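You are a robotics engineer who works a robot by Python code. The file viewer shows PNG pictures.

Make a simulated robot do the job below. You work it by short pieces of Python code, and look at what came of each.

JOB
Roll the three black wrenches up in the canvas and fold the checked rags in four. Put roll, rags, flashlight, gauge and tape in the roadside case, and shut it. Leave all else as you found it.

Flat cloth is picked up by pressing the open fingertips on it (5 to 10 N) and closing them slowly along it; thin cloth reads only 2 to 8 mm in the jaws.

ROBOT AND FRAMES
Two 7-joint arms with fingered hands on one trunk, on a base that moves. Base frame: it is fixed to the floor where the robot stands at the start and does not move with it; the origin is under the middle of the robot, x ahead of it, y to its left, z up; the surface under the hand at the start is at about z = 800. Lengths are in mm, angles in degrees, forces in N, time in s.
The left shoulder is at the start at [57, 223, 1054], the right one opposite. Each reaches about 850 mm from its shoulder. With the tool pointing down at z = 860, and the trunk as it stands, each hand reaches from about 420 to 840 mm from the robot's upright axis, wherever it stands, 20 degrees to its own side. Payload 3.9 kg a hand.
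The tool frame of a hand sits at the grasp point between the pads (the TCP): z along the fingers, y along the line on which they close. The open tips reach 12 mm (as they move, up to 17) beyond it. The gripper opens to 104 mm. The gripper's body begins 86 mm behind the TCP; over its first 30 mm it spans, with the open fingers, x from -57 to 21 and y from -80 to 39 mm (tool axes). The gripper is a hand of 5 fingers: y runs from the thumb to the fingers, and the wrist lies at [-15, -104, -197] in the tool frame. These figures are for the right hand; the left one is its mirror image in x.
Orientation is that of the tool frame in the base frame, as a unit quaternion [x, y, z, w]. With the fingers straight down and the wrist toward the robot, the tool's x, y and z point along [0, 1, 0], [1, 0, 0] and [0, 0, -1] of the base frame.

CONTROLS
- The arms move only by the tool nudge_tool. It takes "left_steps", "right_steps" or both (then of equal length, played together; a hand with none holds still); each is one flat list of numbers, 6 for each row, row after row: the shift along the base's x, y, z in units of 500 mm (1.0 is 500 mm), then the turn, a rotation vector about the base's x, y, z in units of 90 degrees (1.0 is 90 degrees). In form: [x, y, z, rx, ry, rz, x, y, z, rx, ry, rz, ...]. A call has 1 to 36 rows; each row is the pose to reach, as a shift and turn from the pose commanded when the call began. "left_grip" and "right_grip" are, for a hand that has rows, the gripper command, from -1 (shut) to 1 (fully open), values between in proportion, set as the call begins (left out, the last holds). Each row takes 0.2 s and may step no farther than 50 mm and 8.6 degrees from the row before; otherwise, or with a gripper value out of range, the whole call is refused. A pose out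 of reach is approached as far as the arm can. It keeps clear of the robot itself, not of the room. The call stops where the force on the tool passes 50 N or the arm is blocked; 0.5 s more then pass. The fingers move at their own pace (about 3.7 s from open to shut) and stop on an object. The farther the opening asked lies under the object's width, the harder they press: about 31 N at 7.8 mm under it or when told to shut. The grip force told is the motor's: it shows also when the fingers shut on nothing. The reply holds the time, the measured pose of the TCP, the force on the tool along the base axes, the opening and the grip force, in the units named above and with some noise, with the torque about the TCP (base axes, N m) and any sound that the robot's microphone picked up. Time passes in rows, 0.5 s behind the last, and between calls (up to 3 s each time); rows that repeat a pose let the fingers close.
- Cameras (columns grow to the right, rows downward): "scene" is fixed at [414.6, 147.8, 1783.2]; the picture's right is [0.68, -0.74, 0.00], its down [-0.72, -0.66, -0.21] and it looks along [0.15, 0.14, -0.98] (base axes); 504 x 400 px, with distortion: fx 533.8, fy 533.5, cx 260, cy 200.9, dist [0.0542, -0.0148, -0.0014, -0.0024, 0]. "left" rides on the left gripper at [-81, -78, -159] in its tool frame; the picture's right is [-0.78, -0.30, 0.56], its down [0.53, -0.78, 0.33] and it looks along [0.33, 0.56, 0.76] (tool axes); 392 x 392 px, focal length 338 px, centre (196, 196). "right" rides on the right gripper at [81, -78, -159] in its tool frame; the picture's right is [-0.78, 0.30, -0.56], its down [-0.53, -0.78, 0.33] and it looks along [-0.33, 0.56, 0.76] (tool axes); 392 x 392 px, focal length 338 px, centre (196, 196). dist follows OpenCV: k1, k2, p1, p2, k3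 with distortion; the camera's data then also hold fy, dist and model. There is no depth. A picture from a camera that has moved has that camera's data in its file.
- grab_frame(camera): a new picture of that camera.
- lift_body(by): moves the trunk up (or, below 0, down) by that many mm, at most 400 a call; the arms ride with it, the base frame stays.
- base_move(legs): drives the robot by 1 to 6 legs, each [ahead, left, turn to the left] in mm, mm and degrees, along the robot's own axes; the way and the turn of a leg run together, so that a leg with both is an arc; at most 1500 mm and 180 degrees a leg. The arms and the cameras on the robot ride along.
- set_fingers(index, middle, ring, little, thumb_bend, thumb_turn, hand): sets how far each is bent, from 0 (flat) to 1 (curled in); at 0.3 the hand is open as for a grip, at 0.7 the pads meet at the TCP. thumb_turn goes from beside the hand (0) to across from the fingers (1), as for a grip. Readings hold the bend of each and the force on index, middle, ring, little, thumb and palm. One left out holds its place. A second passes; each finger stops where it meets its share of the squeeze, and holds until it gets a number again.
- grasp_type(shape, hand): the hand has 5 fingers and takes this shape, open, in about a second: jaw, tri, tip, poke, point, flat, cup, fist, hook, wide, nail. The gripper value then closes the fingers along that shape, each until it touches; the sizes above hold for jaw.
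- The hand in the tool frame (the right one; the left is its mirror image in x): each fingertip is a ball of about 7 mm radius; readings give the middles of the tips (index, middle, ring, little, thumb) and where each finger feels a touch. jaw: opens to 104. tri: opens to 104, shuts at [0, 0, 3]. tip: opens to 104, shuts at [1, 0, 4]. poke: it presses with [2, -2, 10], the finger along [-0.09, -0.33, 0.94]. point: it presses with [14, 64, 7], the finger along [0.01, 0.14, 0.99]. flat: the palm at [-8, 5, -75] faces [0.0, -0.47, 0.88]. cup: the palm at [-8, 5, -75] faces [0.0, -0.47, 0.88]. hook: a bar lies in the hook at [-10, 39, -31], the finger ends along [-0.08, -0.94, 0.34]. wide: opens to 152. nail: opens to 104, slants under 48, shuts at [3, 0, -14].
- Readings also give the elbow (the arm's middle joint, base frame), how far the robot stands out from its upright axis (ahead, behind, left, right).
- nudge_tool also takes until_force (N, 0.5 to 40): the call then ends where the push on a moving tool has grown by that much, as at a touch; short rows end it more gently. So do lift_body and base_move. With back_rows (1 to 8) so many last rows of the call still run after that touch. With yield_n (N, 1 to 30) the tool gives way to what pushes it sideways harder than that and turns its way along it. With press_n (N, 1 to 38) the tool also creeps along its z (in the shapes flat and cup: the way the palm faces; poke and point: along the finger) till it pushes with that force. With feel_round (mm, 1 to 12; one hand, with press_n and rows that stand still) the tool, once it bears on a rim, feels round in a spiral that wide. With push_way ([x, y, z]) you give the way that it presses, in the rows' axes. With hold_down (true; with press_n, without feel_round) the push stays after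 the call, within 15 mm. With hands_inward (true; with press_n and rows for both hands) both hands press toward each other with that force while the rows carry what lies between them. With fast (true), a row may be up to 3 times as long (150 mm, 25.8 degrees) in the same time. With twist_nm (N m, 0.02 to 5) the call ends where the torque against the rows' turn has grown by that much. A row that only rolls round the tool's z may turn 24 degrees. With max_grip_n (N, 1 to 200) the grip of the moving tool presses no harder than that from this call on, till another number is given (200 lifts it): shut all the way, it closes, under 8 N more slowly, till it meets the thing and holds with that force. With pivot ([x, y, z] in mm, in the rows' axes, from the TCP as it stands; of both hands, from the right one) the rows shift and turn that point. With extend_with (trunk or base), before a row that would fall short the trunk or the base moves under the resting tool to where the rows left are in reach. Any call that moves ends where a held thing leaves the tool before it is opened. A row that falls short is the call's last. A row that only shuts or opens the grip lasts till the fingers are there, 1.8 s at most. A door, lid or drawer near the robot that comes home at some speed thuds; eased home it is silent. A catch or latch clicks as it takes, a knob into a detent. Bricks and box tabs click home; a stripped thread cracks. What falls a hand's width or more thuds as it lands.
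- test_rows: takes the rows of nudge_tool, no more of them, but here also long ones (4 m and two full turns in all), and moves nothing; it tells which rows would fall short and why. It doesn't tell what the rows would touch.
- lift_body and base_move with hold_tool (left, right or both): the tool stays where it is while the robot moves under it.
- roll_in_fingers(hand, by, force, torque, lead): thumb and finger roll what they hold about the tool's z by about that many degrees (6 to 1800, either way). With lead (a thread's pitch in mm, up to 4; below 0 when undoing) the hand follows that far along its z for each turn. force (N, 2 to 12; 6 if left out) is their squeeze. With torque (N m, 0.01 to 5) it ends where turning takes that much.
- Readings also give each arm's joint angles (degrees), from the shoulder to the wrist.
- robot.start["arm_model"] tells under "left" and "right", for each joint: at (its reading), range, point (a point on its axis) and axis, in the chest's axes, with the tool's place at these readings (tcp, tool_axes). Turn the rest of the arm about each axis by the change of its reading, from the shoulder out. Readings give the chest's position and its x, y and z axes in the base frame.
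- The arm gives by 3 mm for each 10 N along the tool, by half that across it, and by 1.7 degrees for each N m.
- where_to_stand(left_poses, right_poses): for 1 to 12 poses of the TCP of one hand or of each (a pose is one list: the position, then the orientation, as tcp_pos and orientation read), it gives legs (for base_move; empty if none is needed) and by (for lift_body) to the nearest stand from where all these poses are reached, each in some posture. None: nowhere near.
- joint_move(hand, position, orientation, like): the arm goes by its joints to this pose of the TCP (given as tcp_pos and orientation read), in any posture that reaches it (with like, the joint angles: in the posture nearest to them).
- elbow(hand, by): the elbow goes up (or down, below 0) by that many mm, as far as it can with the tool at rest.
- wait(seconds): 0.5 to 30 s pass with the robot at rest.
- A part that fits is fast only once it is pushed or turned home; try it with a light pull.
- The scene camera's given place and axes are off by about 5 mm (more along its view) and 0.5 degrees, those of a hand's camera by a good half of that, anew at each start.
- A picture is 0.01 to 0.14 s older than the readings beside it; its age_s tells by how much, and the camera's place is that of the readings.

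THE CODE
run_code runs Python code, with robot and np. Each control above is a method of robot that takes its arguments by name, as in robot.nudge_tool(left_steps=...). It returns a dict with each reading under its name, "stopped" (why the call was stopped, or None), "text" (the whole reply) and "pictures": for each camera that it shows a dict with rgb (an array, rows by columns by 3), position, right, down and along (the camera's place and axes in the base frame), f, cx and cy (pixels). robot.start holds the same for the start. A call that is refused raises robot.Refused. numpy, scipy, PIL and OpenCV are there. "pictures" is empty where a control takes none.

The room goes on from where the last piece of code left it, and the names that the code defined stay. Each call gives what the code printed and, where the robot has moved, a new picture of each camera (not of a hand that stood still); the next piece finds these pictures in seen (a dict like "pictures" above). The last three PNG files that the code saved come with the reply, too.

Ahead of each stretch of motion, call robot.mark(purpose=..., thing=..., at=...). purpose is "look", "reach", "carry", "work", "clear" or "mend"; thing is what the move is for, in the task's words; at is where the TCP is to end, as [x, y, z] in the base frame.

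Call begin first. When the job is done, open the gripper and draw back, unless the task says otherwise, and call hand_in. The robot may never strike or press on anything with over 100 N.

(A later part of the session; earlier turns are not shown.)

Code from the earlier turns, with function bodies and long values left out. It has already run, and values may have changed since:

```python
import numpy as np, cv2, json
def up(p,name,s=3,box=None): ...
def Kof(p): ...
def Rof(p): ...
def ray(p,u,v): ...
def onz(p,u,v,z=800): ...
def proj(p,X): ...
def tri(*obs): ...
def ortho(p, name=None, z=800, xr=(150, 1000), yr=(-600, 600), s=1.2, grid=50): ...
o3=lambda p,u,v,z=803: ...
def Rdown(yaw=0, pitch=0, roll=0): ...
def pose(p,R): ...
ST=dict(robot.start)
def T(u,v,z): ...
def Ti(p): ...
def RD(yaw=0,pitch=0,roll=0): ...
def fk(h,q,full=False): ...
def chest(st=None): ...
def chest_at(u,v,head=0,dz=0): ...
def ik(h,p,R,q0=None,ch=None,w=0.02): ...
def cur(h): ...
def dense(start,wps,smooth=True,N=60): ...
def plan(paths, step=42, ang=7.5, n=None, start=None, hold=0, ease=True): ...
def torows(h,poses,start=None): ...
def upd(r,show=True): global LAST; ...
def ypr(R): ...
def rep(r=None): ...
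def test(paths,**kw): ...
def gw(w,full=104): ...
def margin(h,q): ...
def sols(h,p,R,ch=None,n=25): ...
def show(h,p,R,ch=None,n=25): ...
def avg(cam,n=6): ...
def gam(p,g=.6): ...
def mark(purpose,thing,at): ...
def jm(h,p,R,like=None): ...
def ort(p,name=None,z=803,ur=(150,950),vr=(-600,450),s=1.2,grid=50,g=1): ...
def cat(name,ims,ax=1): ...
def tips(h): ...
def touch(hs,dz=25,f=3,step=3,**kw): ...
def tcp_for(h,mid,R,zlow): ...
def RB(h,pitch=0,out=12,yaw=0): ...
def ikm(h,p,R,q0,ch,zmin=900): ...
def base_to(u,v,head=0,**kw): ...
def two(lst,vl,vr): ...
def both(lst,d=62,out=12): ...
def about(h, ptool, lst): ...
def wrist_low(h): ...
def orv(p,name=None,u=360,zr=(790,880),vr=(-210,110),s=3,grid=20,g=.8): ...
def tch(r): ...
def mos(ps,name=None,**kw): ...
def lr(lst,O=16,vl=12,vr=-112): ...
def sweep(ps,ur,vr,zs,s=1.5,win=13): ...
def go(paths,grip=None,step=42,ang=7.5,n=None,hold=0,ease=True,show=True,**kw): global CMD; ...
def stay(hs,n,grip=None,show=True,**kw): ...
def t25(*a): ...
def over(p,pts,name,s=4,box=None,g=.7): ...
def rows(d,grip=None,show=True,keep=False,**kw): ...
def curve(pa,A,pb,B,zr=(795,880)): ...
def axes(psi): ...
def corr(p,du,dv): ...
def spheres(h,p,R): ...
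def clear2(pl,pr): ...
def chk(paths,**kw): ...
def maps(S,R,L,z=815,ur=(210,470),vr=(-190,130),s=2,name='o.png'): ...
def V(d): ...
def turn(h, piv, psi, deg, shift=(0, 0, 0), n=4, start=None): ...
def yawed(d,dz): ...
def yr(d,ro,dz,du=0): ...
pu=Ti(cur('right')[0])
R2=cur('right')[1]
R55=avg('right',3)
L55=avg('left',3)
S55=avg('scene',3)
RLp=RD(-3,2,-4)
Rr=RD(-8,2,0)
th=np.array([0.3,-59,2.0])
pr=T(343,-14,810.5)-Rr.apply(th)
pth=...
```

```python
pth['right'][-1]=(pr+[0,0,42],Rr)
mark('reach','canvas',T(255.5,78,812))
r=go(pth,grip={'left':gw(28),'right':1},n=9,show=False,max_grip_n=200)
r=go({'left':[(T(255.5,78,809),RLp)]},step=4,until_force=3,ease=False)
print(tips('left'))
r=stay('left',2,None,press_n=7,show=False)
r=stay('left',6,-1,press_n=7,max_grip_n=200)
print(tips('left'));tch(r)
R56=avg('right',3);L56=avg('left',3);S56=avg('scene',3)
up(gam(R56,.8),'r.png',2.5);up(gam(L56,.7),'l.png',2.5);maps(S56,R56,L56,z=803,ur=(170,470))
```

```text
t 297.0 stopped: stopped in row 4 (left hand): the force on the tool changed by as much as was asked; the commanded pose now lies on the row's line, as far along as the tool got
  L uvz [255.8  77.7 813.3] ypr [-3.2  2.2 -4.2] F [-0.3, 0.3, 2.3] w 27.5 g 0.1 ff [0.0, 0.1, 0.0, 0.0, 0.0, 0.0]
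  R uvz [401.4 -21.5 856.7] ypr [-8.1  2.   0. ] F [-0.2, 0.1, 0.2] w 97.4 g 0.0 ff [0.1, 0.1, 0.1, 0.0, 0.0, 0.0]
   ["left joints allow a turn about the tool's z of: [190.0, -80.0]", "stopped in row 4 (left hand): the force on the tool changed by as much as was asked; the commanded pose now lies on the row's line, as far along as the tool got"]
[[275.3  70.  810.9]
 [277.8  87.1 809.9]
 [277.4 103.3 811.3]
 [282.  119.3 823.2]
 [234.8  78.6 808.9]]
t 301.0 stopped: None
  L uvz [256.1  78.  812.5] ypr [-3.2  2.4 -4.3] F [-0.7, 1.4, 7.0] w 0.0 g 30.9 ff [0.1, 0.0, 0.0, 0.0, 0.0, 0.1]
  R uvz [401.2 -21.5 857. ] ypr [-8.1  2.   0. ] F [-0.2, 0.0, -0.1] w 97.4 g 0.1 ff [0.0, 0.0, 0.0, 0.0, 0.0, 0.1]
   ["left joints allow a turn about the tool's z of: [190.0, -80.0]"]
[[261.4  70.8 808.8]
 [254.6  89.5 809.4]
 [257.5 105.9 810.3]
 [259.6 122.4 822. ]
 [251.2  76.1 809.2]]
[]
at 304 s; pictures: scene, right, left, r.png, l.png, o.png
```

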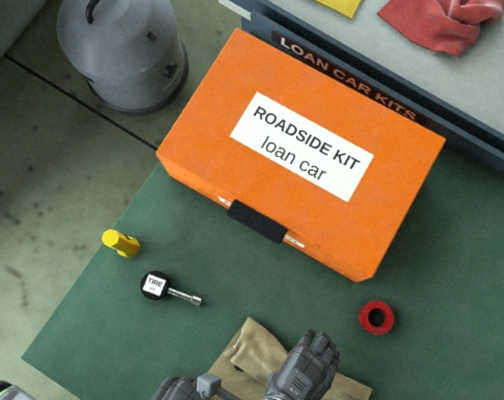

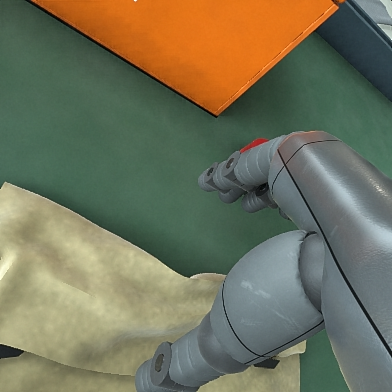

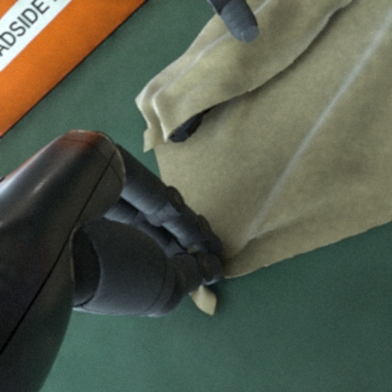

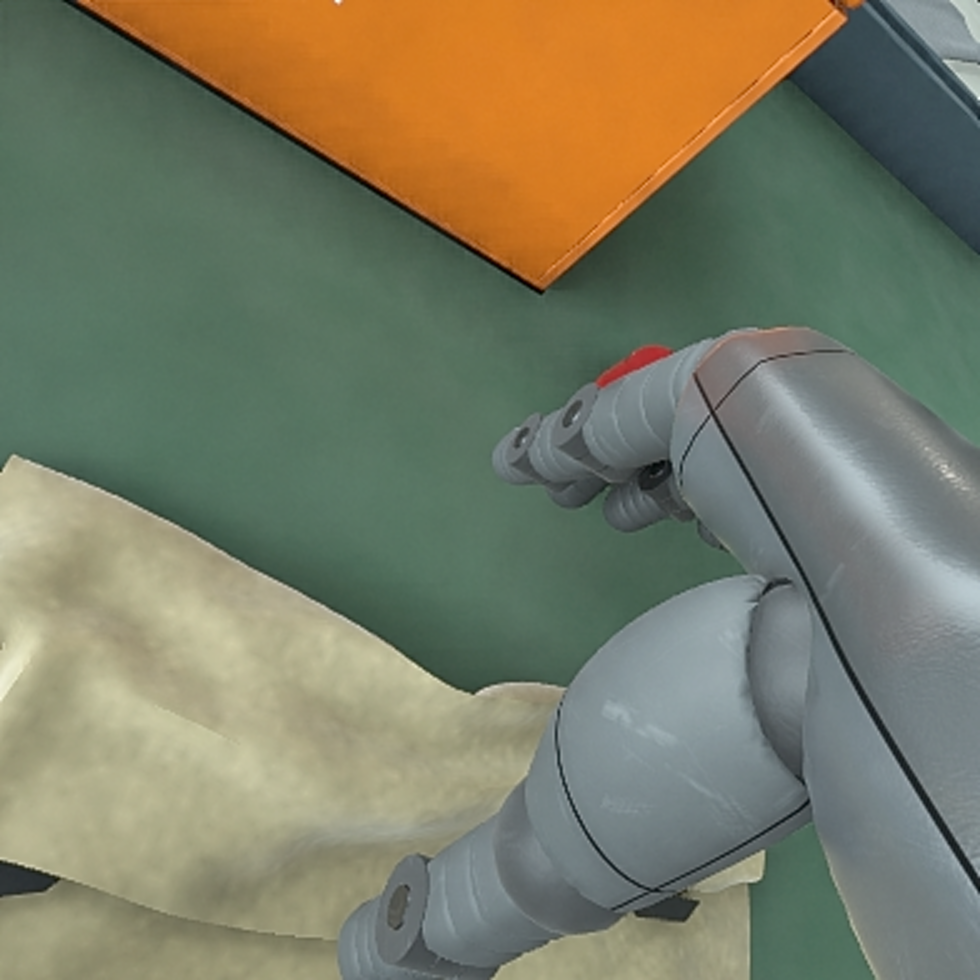

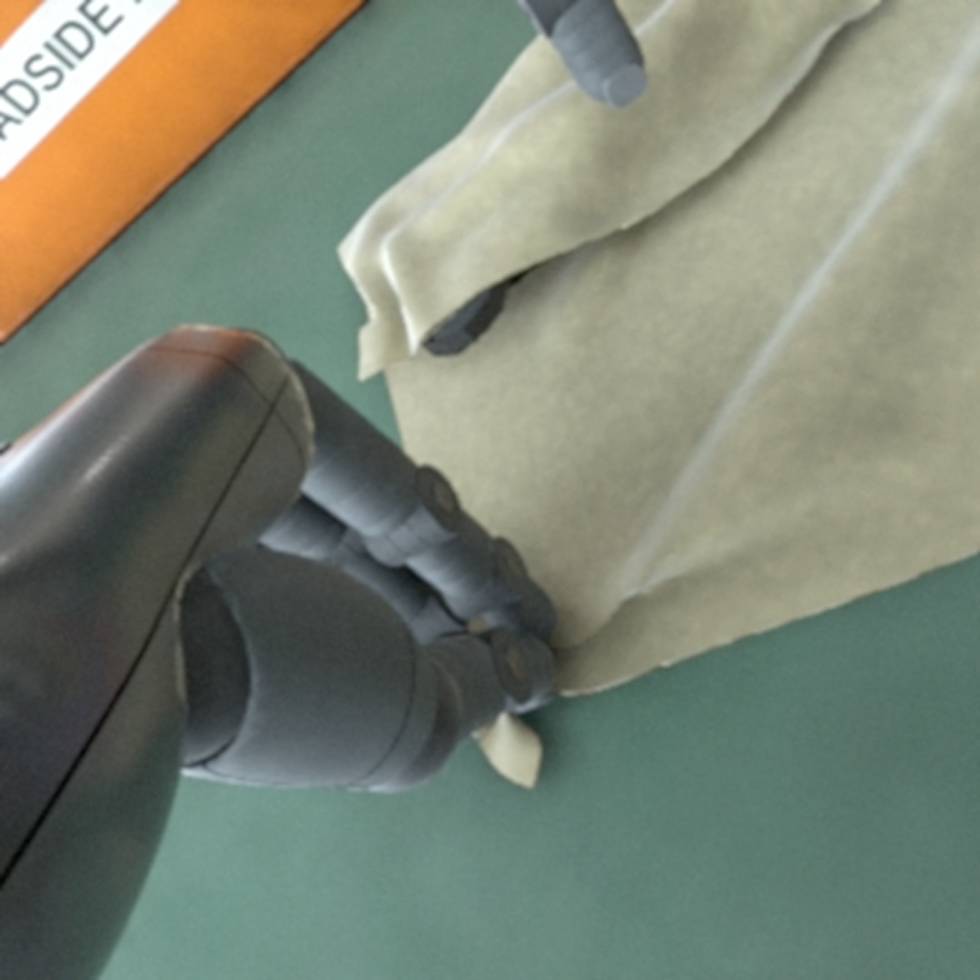

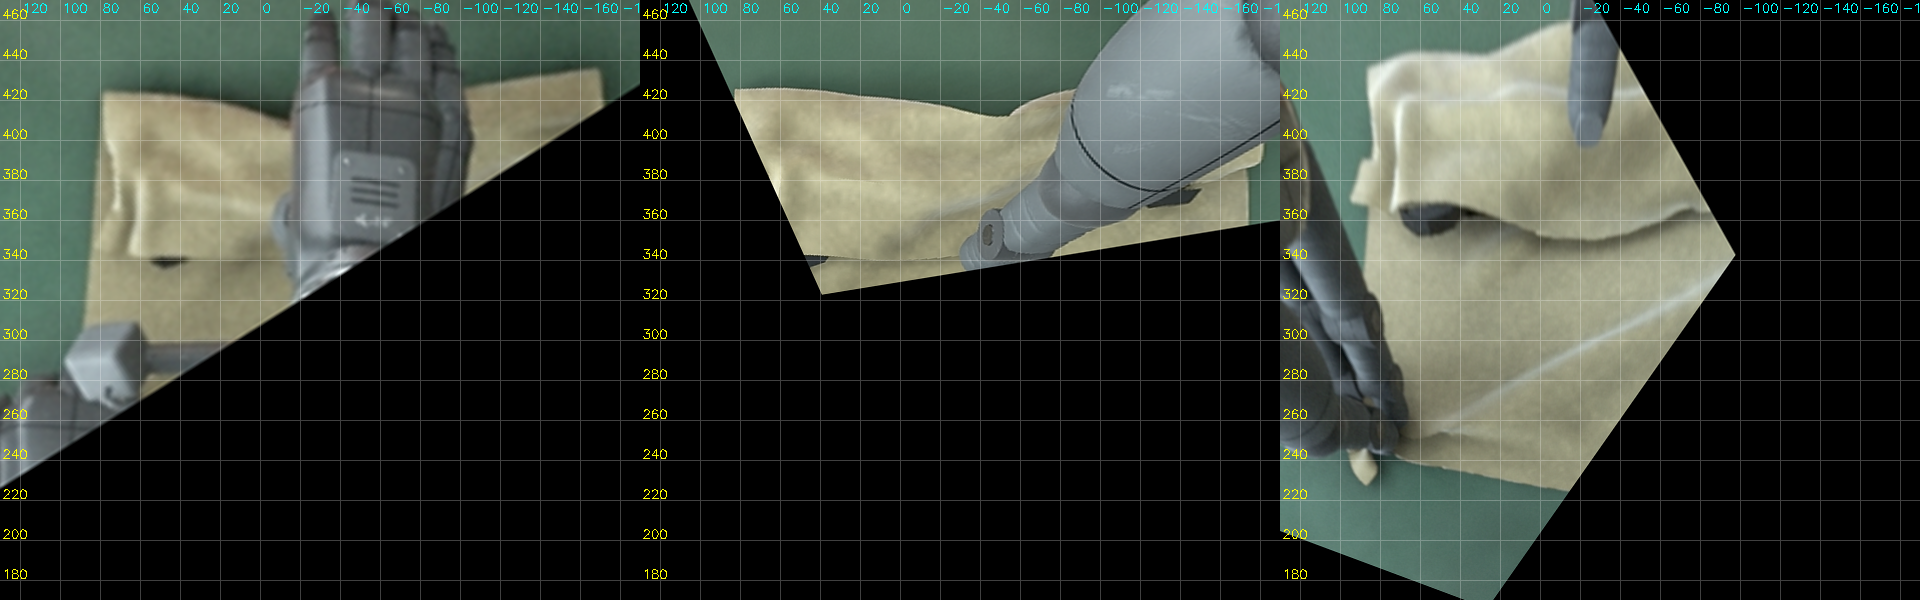

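```python
th=np.array(ST['right_fingertips'][4])
pr=T(339,-14,810.5)-Rr.apply(th)
mark('work','canvas',pr+V([30,-4,0]))
pl=Ti(cur('left')[0])
r=go({'right':[(pr,Rr)],'left':[(T(pl[0],pl[1],816),RLp)]},step=12,show=False)
print(tips('right')[[0,4]],ST['right_ft_force'],ST['left_gripper_force'])
ex,ey=axes(-6)
r=go({'right':[(pr+V(30*ey),Rr)],'left':[(T(pl[0]-18,pl[1]+2,818),RLp)]},step=4,ease=False)
print(tips('right')[[0,4]]);tch(r)
R57=avg('right',3);L57=avg('left',3);S57=avg('scene',3)
up(gam(R57,.8),'r.png',2.5);up(gam(L57,.7),'l.png',2.5);maps(S57,R57,L57,z=806,ur=(170,470))
```

```text
[[457.3 -24.6 814.1]
 [339.5 -13.8 810.7]] [-0.1, 0.1, 0.0] 30.6
t 307.6 stopped: None
  L uvz [238.4  80.  817.8] ypr [-2.6  1.8 -4. ] F [0.8, 0.1, -0.3] w 0.0 g 31.4 ff [0.0, 0.1, 0.1, 0.0, 0.1, 0.1]
  R uvz [426.8 -25.3 814.3] ypr [-8.1  1.9  0.1] F [-1.0, -0.1, 0.5] w 103.1 g 0.0 ff [0.1, 0.0, 0.0, 0.0, 0.0, 0.1]
   ["left joints allow a turn about the tool's z of: [190.0, -80.0]", "right joints allow a turn about the tool's z of: [80.0, -140.0]"]
[[485.9 -28.  813.9]
 [367.5 -16.5 810.8]]
[]
at 308 s; pictures: scene, right, left, r.png, l.png, o.png
```

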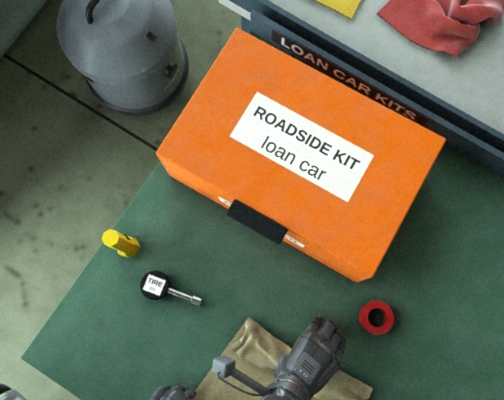

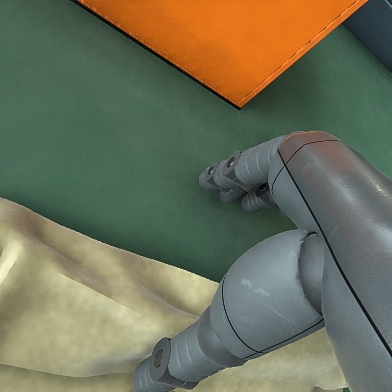

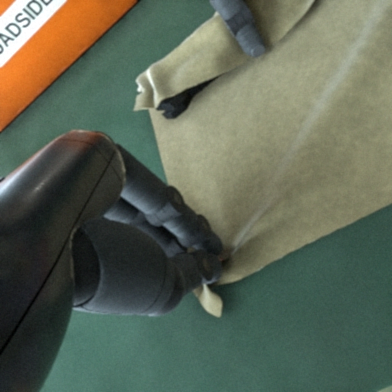

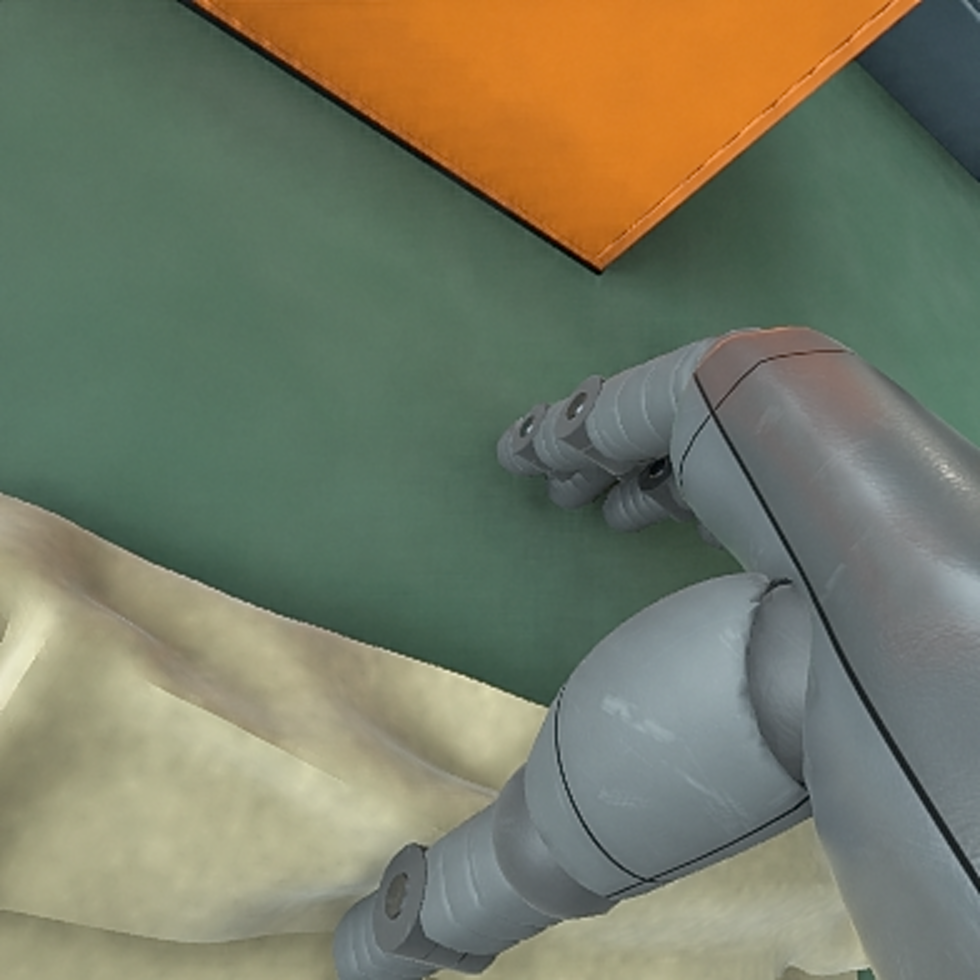

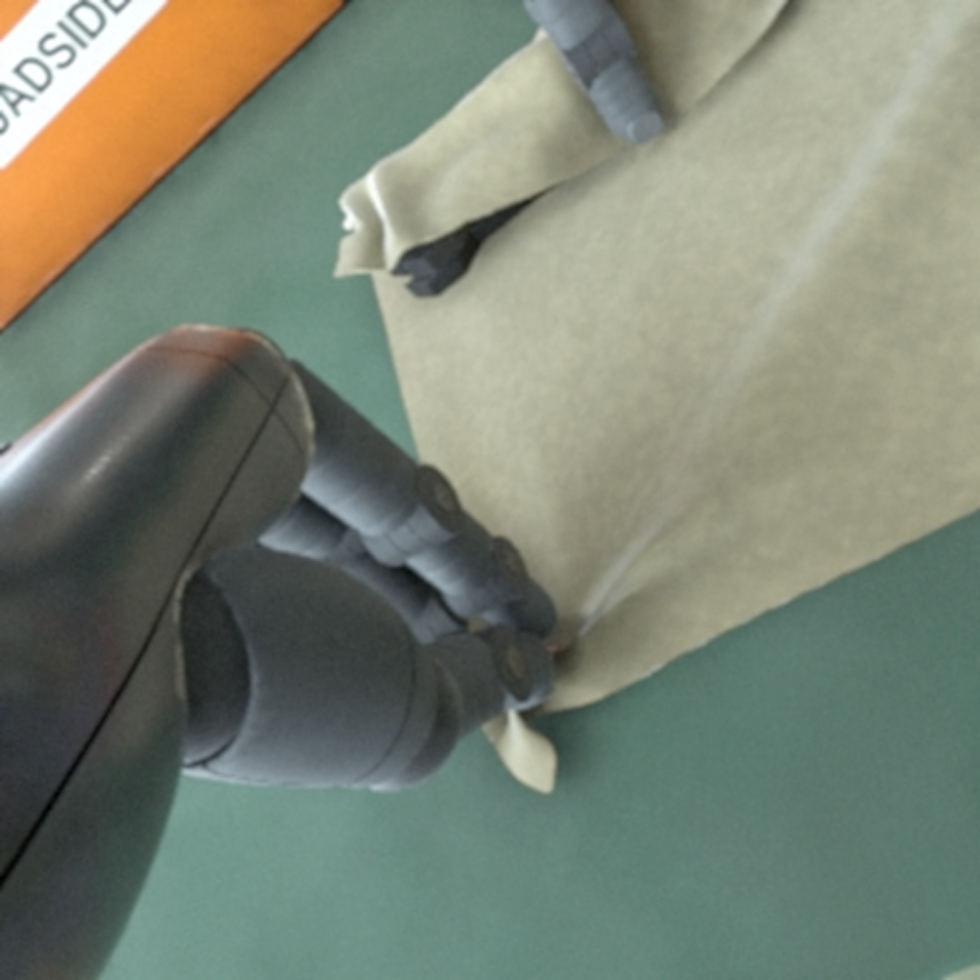

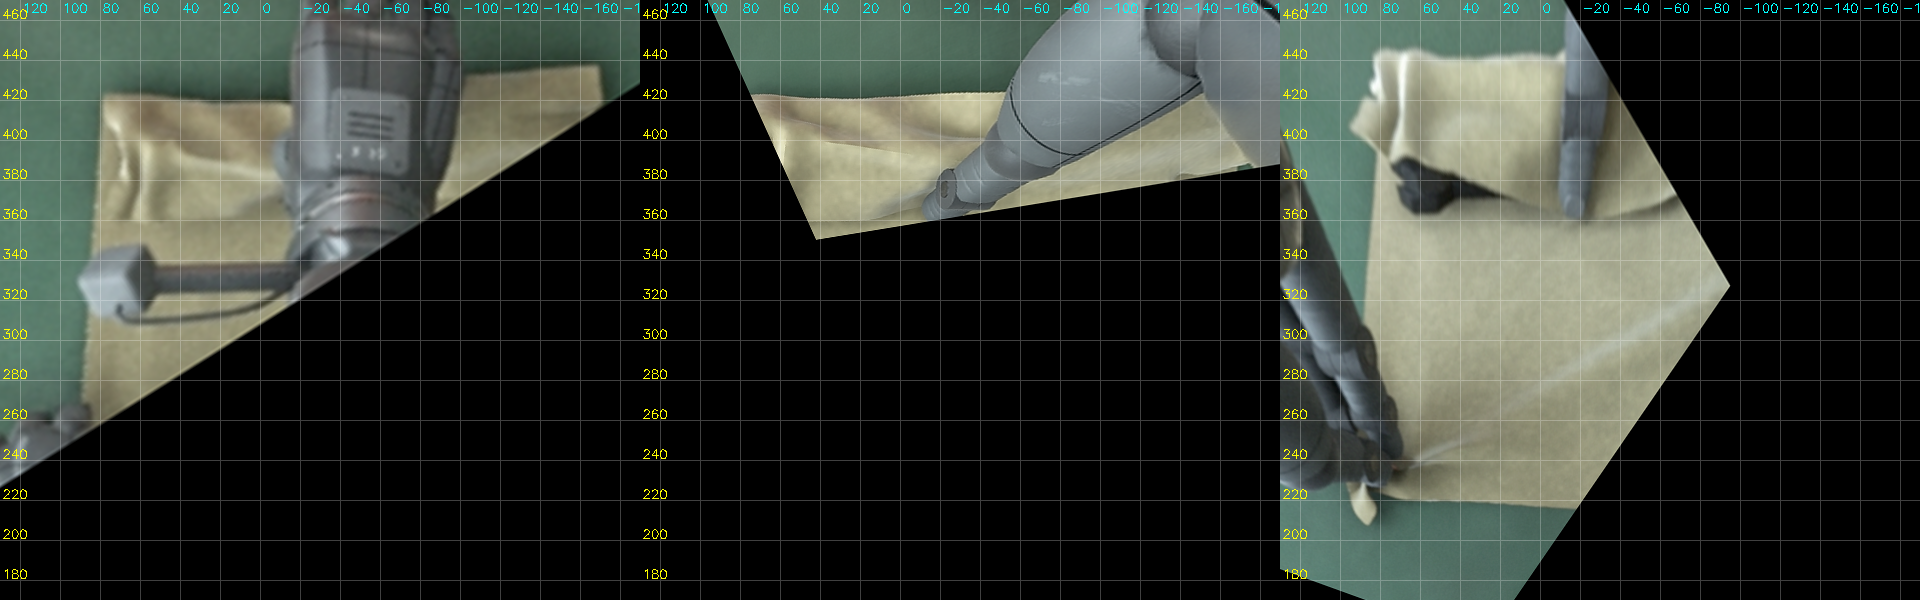

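```python
pr2=cur('right')[0];pl=Ti(cur('left')[0])
r=go({'right':[(pr2+V(8*ey),Rr)],'left':[(T(pl[0]-9,pl[1]+1,818),RLp)]},step=4,ease=False,show=False)
pu=Ti(cur('right')[0])
mark('reach','canvas',T(250,-140,812))
RRp=RD(0,2,4)
pth={'right':[(T(pu[0]-5,pu[1],826),Rr),(T(pu[0]-14,pu[1]-8,868),Rr),(T(340,-110,880),RD(-4,2,2)),(T(262,-148,860),RRp)]}
chk(pth)
r=go(pth,grip={'right':gw(104)},step=40,show=False) if False else None
r=go({'right':pth['right'][:2]},step=20,ease=False,show=False)
r=go({'right':pth['right'][2:]},grip={'right':gw(28)},n=11)
R58=avg('right',3);L58=avg('left',3);S58=avg('scene',3)
up(gam(R58,.8),'r.png',2.5);up(gam(L58,.7),'l.png',2.5);maps(S58,R58,L58,z=803,ur=(170,470))
```

```text
cam/body clearance [(88, 110), (111, 123), (108, 135), (108, 150), (87, 167), (69, 179), (58, 191), (56, 195)]
8 rows: every row is in reach
t 313.3 stopped: None
  L uvz [230.2  80.  817.7] ypr [-3.1  1.9 -4. ] F [0.3, 0.3, 0.0] w 0.0 g 30.9 ff [0.1, 0.0, 0.1, 0.1, 0.0, 0.1]
  R uvz [ 262.8 -147.6  860.5] ypr [0.1 1.9 4.3] F [-0.1, -0.1, 0.1] w 30.0 g 0.1 ff [0.0, 0.0, 0.0, 0.0, 0.0, 0.0]
   ["right joints allow a turn about the tool's z of: [80.0, -250.0]"]
at 313 s; pictures: scene, right, left, r.png, l.png, o.png
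```

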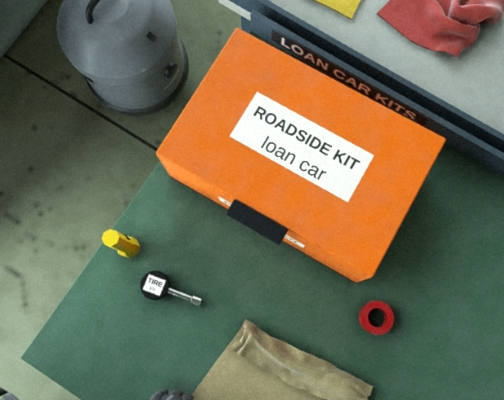

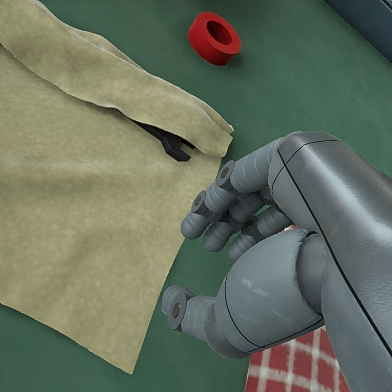

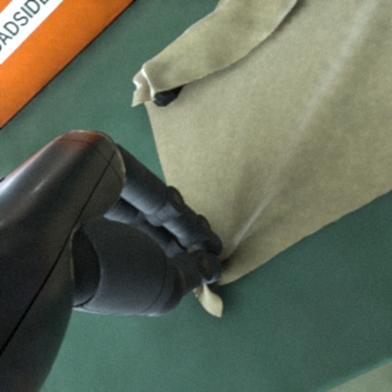

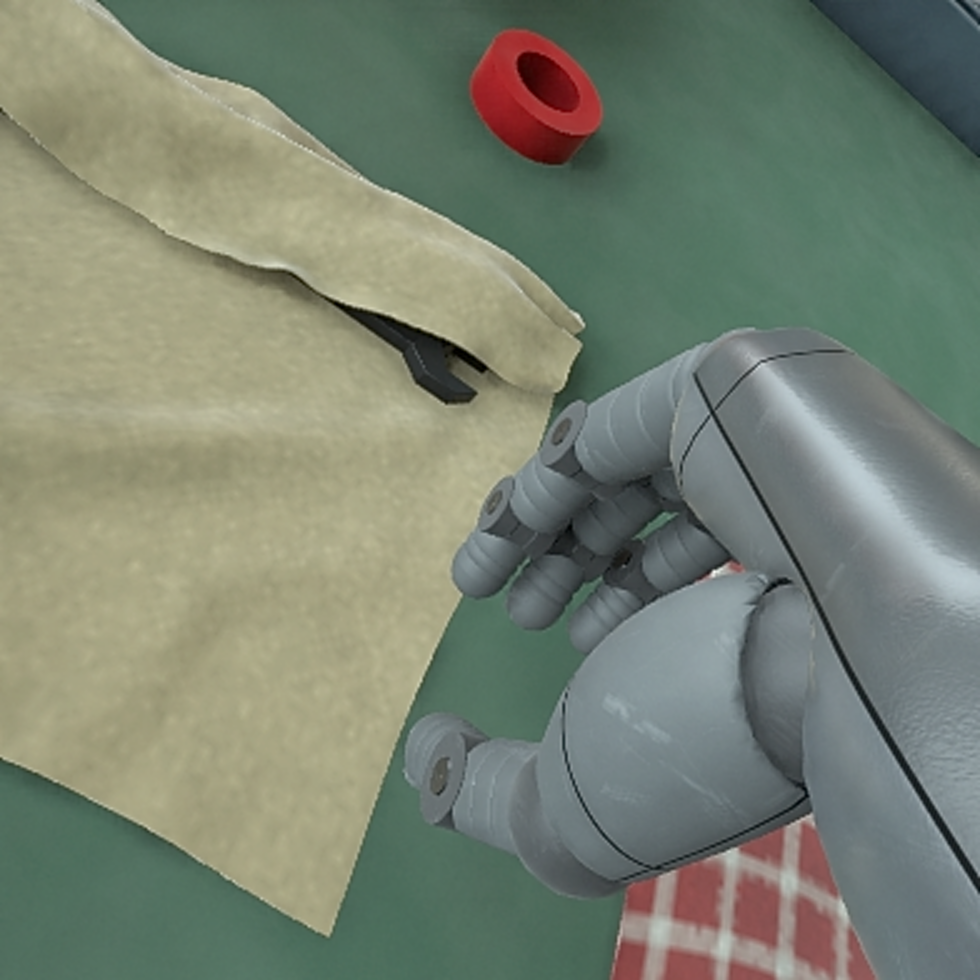

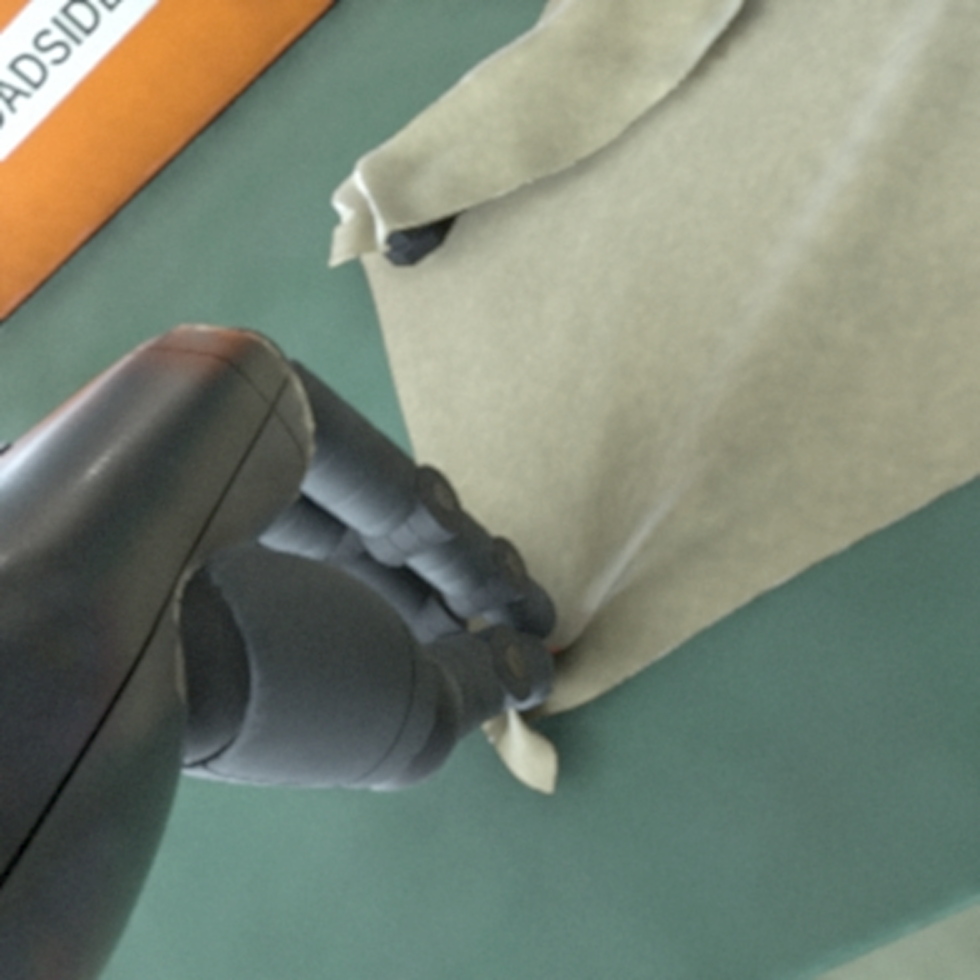

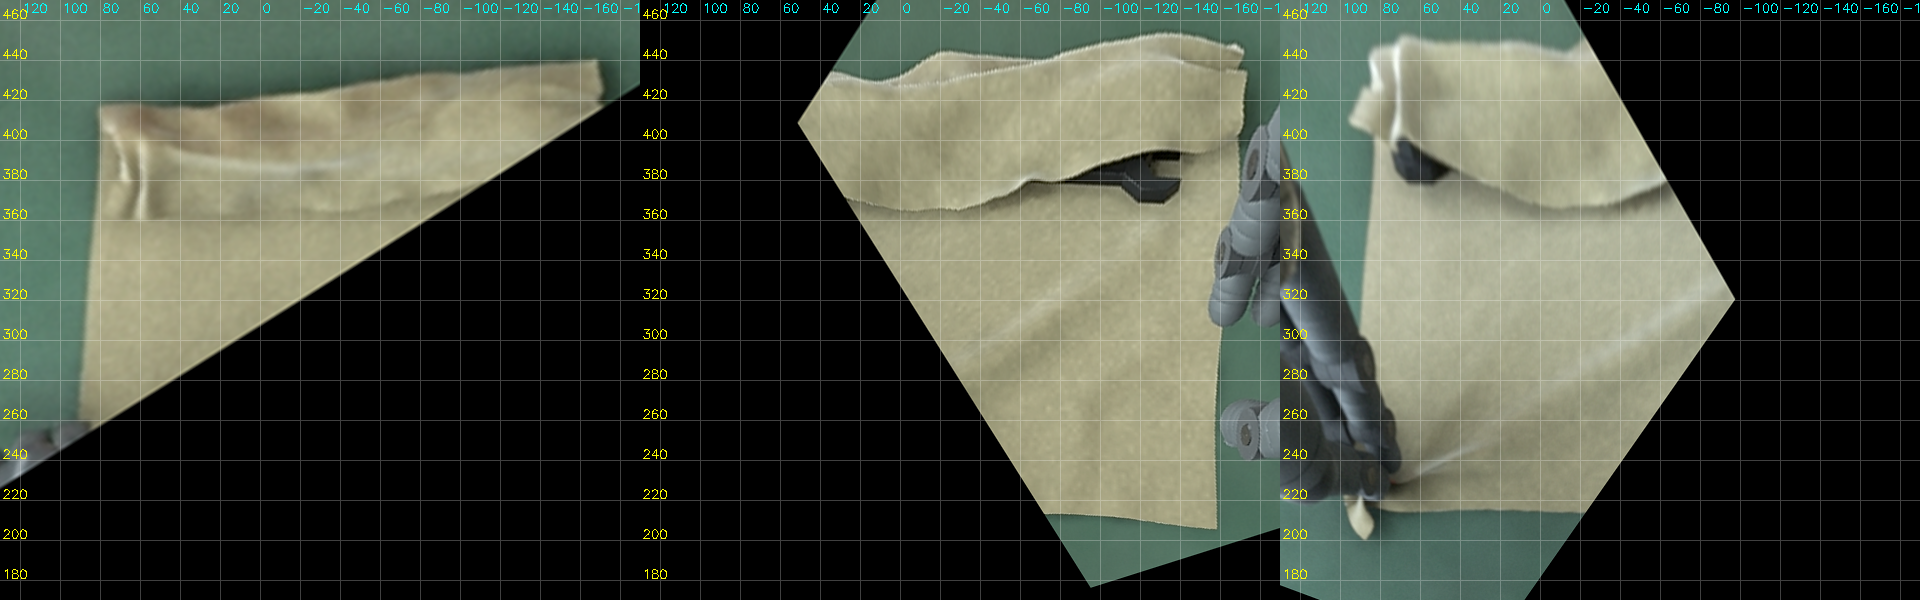

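```python
RRp=RD(-3,2,5)
print(clear2(cur('left'),(T(234,-134,812),RRp)),clear2(cur('left'),(T(247,-136,812),RRp)))
r=go({'right':[(T(240,-137,835),RRp),(T(234,-134,822),RRp)]},step=15,show=False)
r=go({'right':[(T(234,-134,809),RRp)]},step=4,until_force=3,ease=False,show=False)
print(tips('right'))
r=stay('right',2,None,press_n=7,show=False)
pu=Ti(cur('right')[0])
mark('work','canvas',T(245,-135,812))
r=rows({'right':[(T(pu[0]+a,pu[1],pu[2]),RRp) for a in (1,3,5,7,9,10,10)]},grip={'right':-1},press_n=7,max_grip_n=200,keep=True)
print(tips('right'));tch(r)
R59=avg('right',3);L59=avg('left',3);S59=avg('scene',3)
up(gam(R59,.8),'r.png',2.5);up(gam(L59,.7),'l.png',2.5);maps(S59,R59,L59,z=803,ur=(170,470))
```

```text
(26, 178) (31, 181)
[[ 250.1 -128.3  810.1]
 [ 253.1 -145.7  809.5]
 [ 249.3 -162.   810.1]
 [ 250.8 -178.2  820.8]
 [ 222.9 -132.1  812. ]]
t 319.0 stopped: None
  L uvz [229.7  80.1 817.9] ypr [-3.1  1.9 -4. ] F [0.4, -0.1, -0.2] w 0.0 g 30.9 ff [0.1, 0.0, 0.1, 0.0, 0.0, 0.0]
  R uvz [ 245.1 -132.9  811. ] ypr [-3.1  2.1  5.1] F [-1.7, 0.1, 9.0] w 2.9 g 30.9 ff [0.0, 0.0, 0.0, 0.1, 0.1, 0.2]
   ["right joints allow a turn about the tool's z of: [70.0, -70.0]"]
[[ 254.7 -125.6  808.1]
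 [ 250.3 -142.4  808.8]
 [ 247.4 -160.6  808.8]
 [ 249.  -176.6  819.4]
 [ 243.9 -131.3  812.1]]
[]
at 319 s; pictures: scene, right, r.png, l.png, o.png
```

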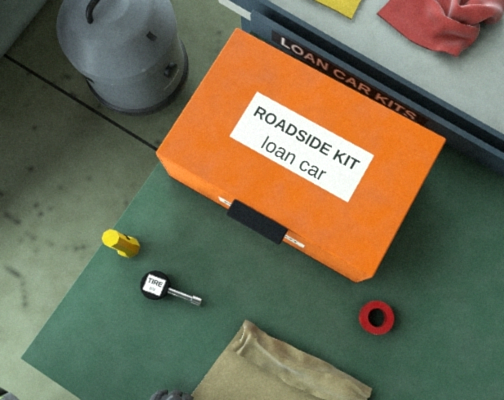

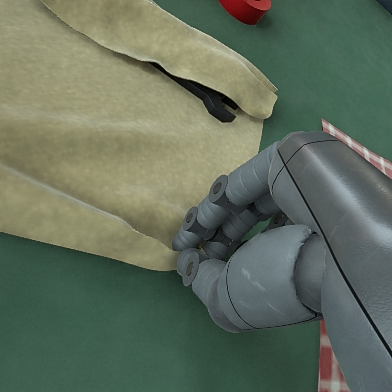

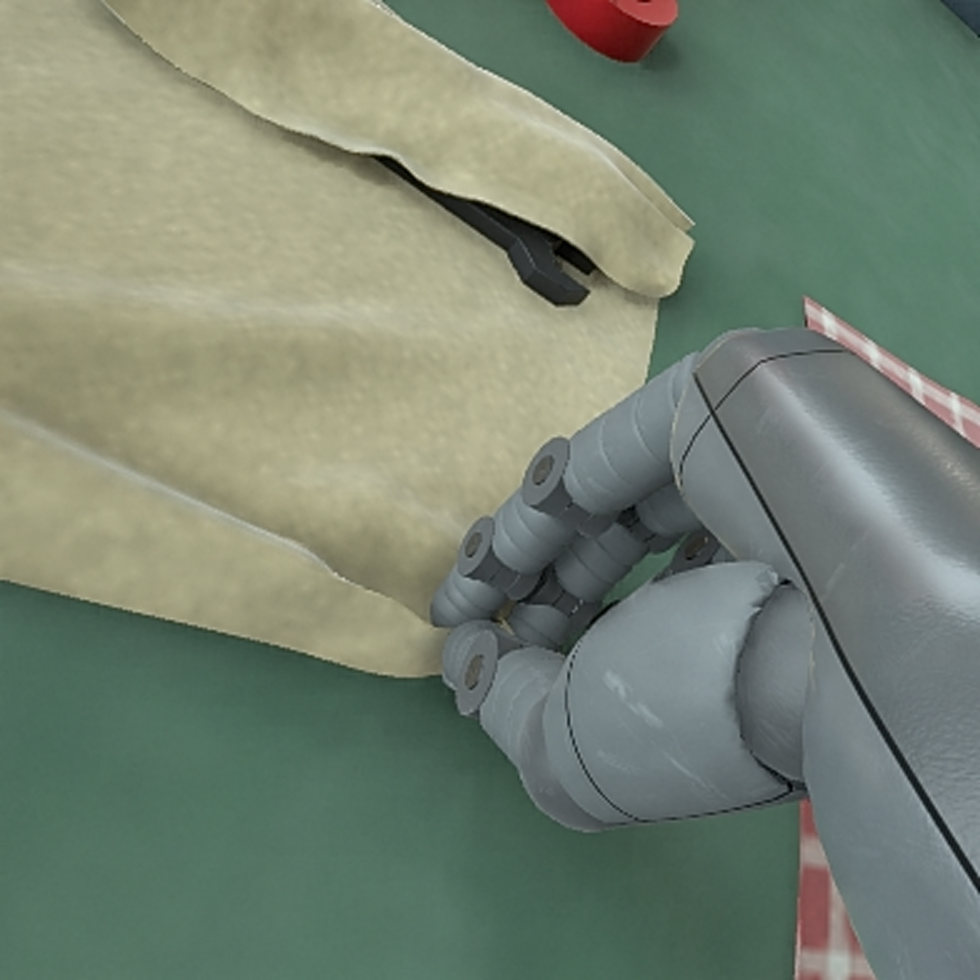

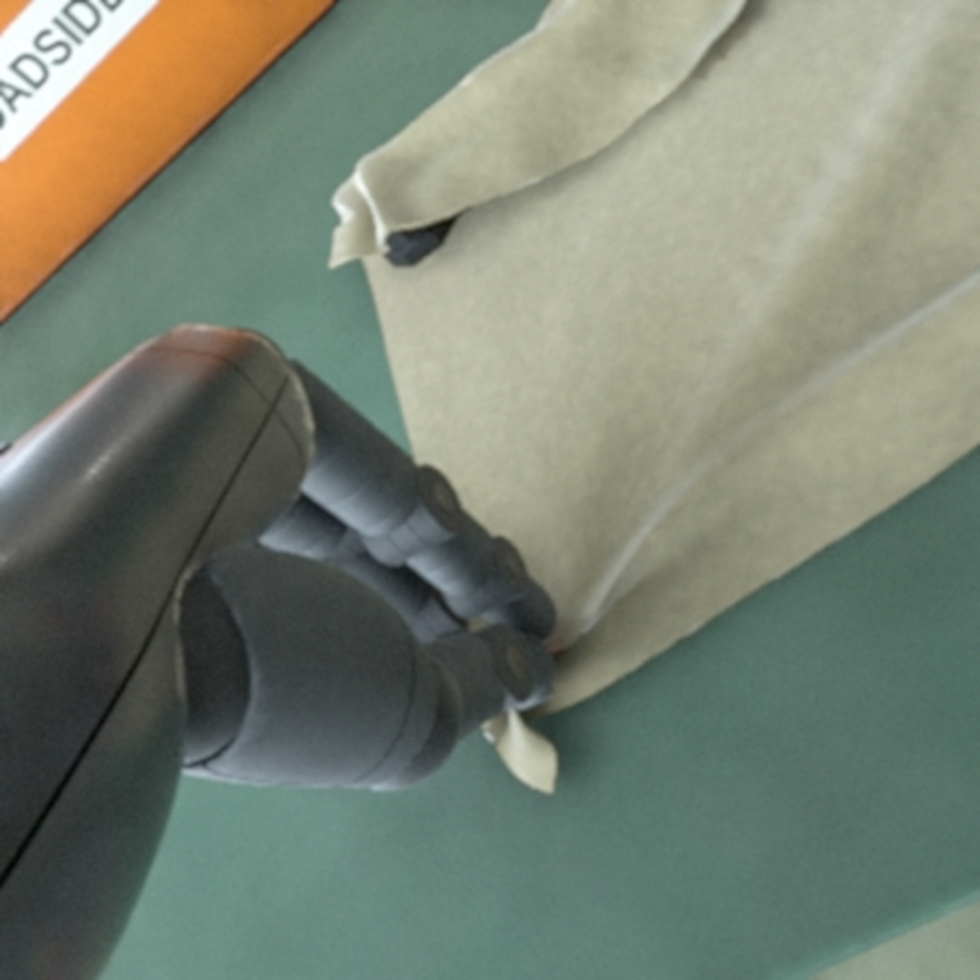

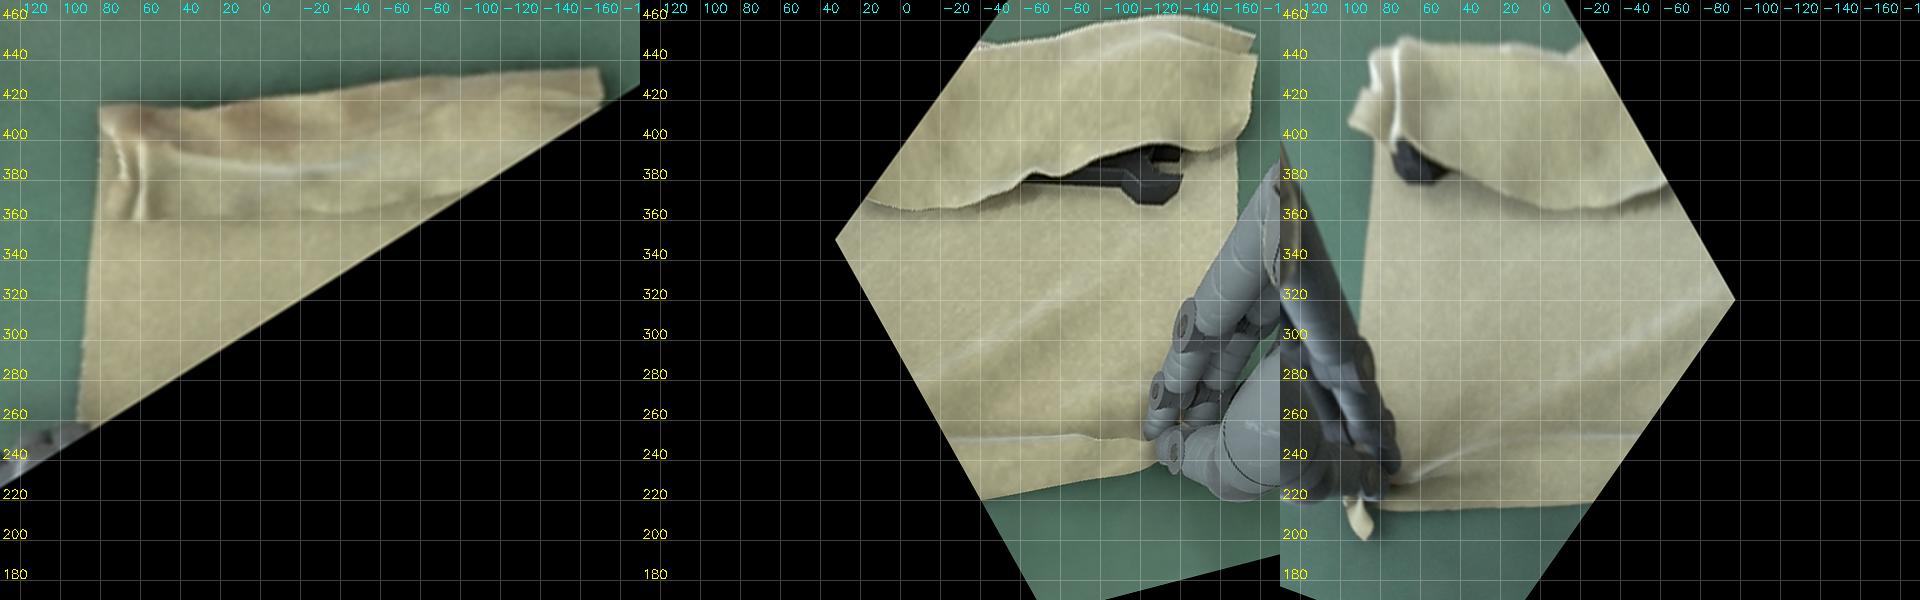

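```python
drag={'left':[(T(222,80,822),RD(-3,-4,-4)),(T(166,80,826),RD(-2,-20,-5))],
      'right':[(T(238,-133,820),RD(-3,-4,5)),(T(181,-133,826),RD(-2,-20,5))]}
chk(drag,step=14)
mark('work','canvas',T(181,-133,826))
r=go(drag,step=14)
R60=avg('right',3);L60=avg('left',3);S60=avg('scene',3)
up(gam(R60,.8),'r.png',2.5);up(gam(L60,.7),'l.png',2.5);maps(S60,R60,L60,z=803,ur=(130,430))
wrap={'left':[(T(200,79,883),RD(-1,-16,-5)),(T(270,77,930),RD(0,-14,-5)),(T(345,75,928),RD(0,-20,-5)),(T(402,73,880),RD(0,-30,-5))],
      'right':[(T(212,-134,872),RD(-1,-16,5)),(T(272,-136,910),RD(0,-14,5)),(T(335,-138,907),RD(0,-20,5)),(T(385,-140,868),RD(0,-30,5))]}
chk(wrap,step=25)
```

```text
cam/body clearance [(28, 179), (30, 180), (31, 180), (32, 181), (33, 181), (33, 181)]
6 rows: every row is in reach
t 321.1 stopped: None
  L uvz [166.9  80.2 825.7] ypr [ -1.9 -19.9  -5. ] F [0.2, 0.4, -0.4] w 0.0 g 30.4 ff [0.1, 0.0, 0.1, 0.1, 0.1, 0.0]
  R uvz [ 180.4 -133.6  822.5] ypr [ -1.9 -20.5   4.9] F [0.0, 0.4, -0.3] w 0.0 g 30.9 ff [0.0, 0.1, 0.0, 0.1, 0.1, 0.0]
   ["left joints allow a turn about the tool's z of: [250.0, -130.0]", "right joints allow a turn about the tool's z of: [130.0, -250.0]"]
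cam/body clearance [(33, 182), (33, 181), (32, 181), (32, 181), (32, 181), (32, 182), (32, 182), (32, 182), (33, 182), (33, 182), (34, 181), (34, 181), (33, 181), (33, 181)]
14 rows: every row is in reach
at 321 s; pictures: scene, right, left, r.png, l.png, o.png
```

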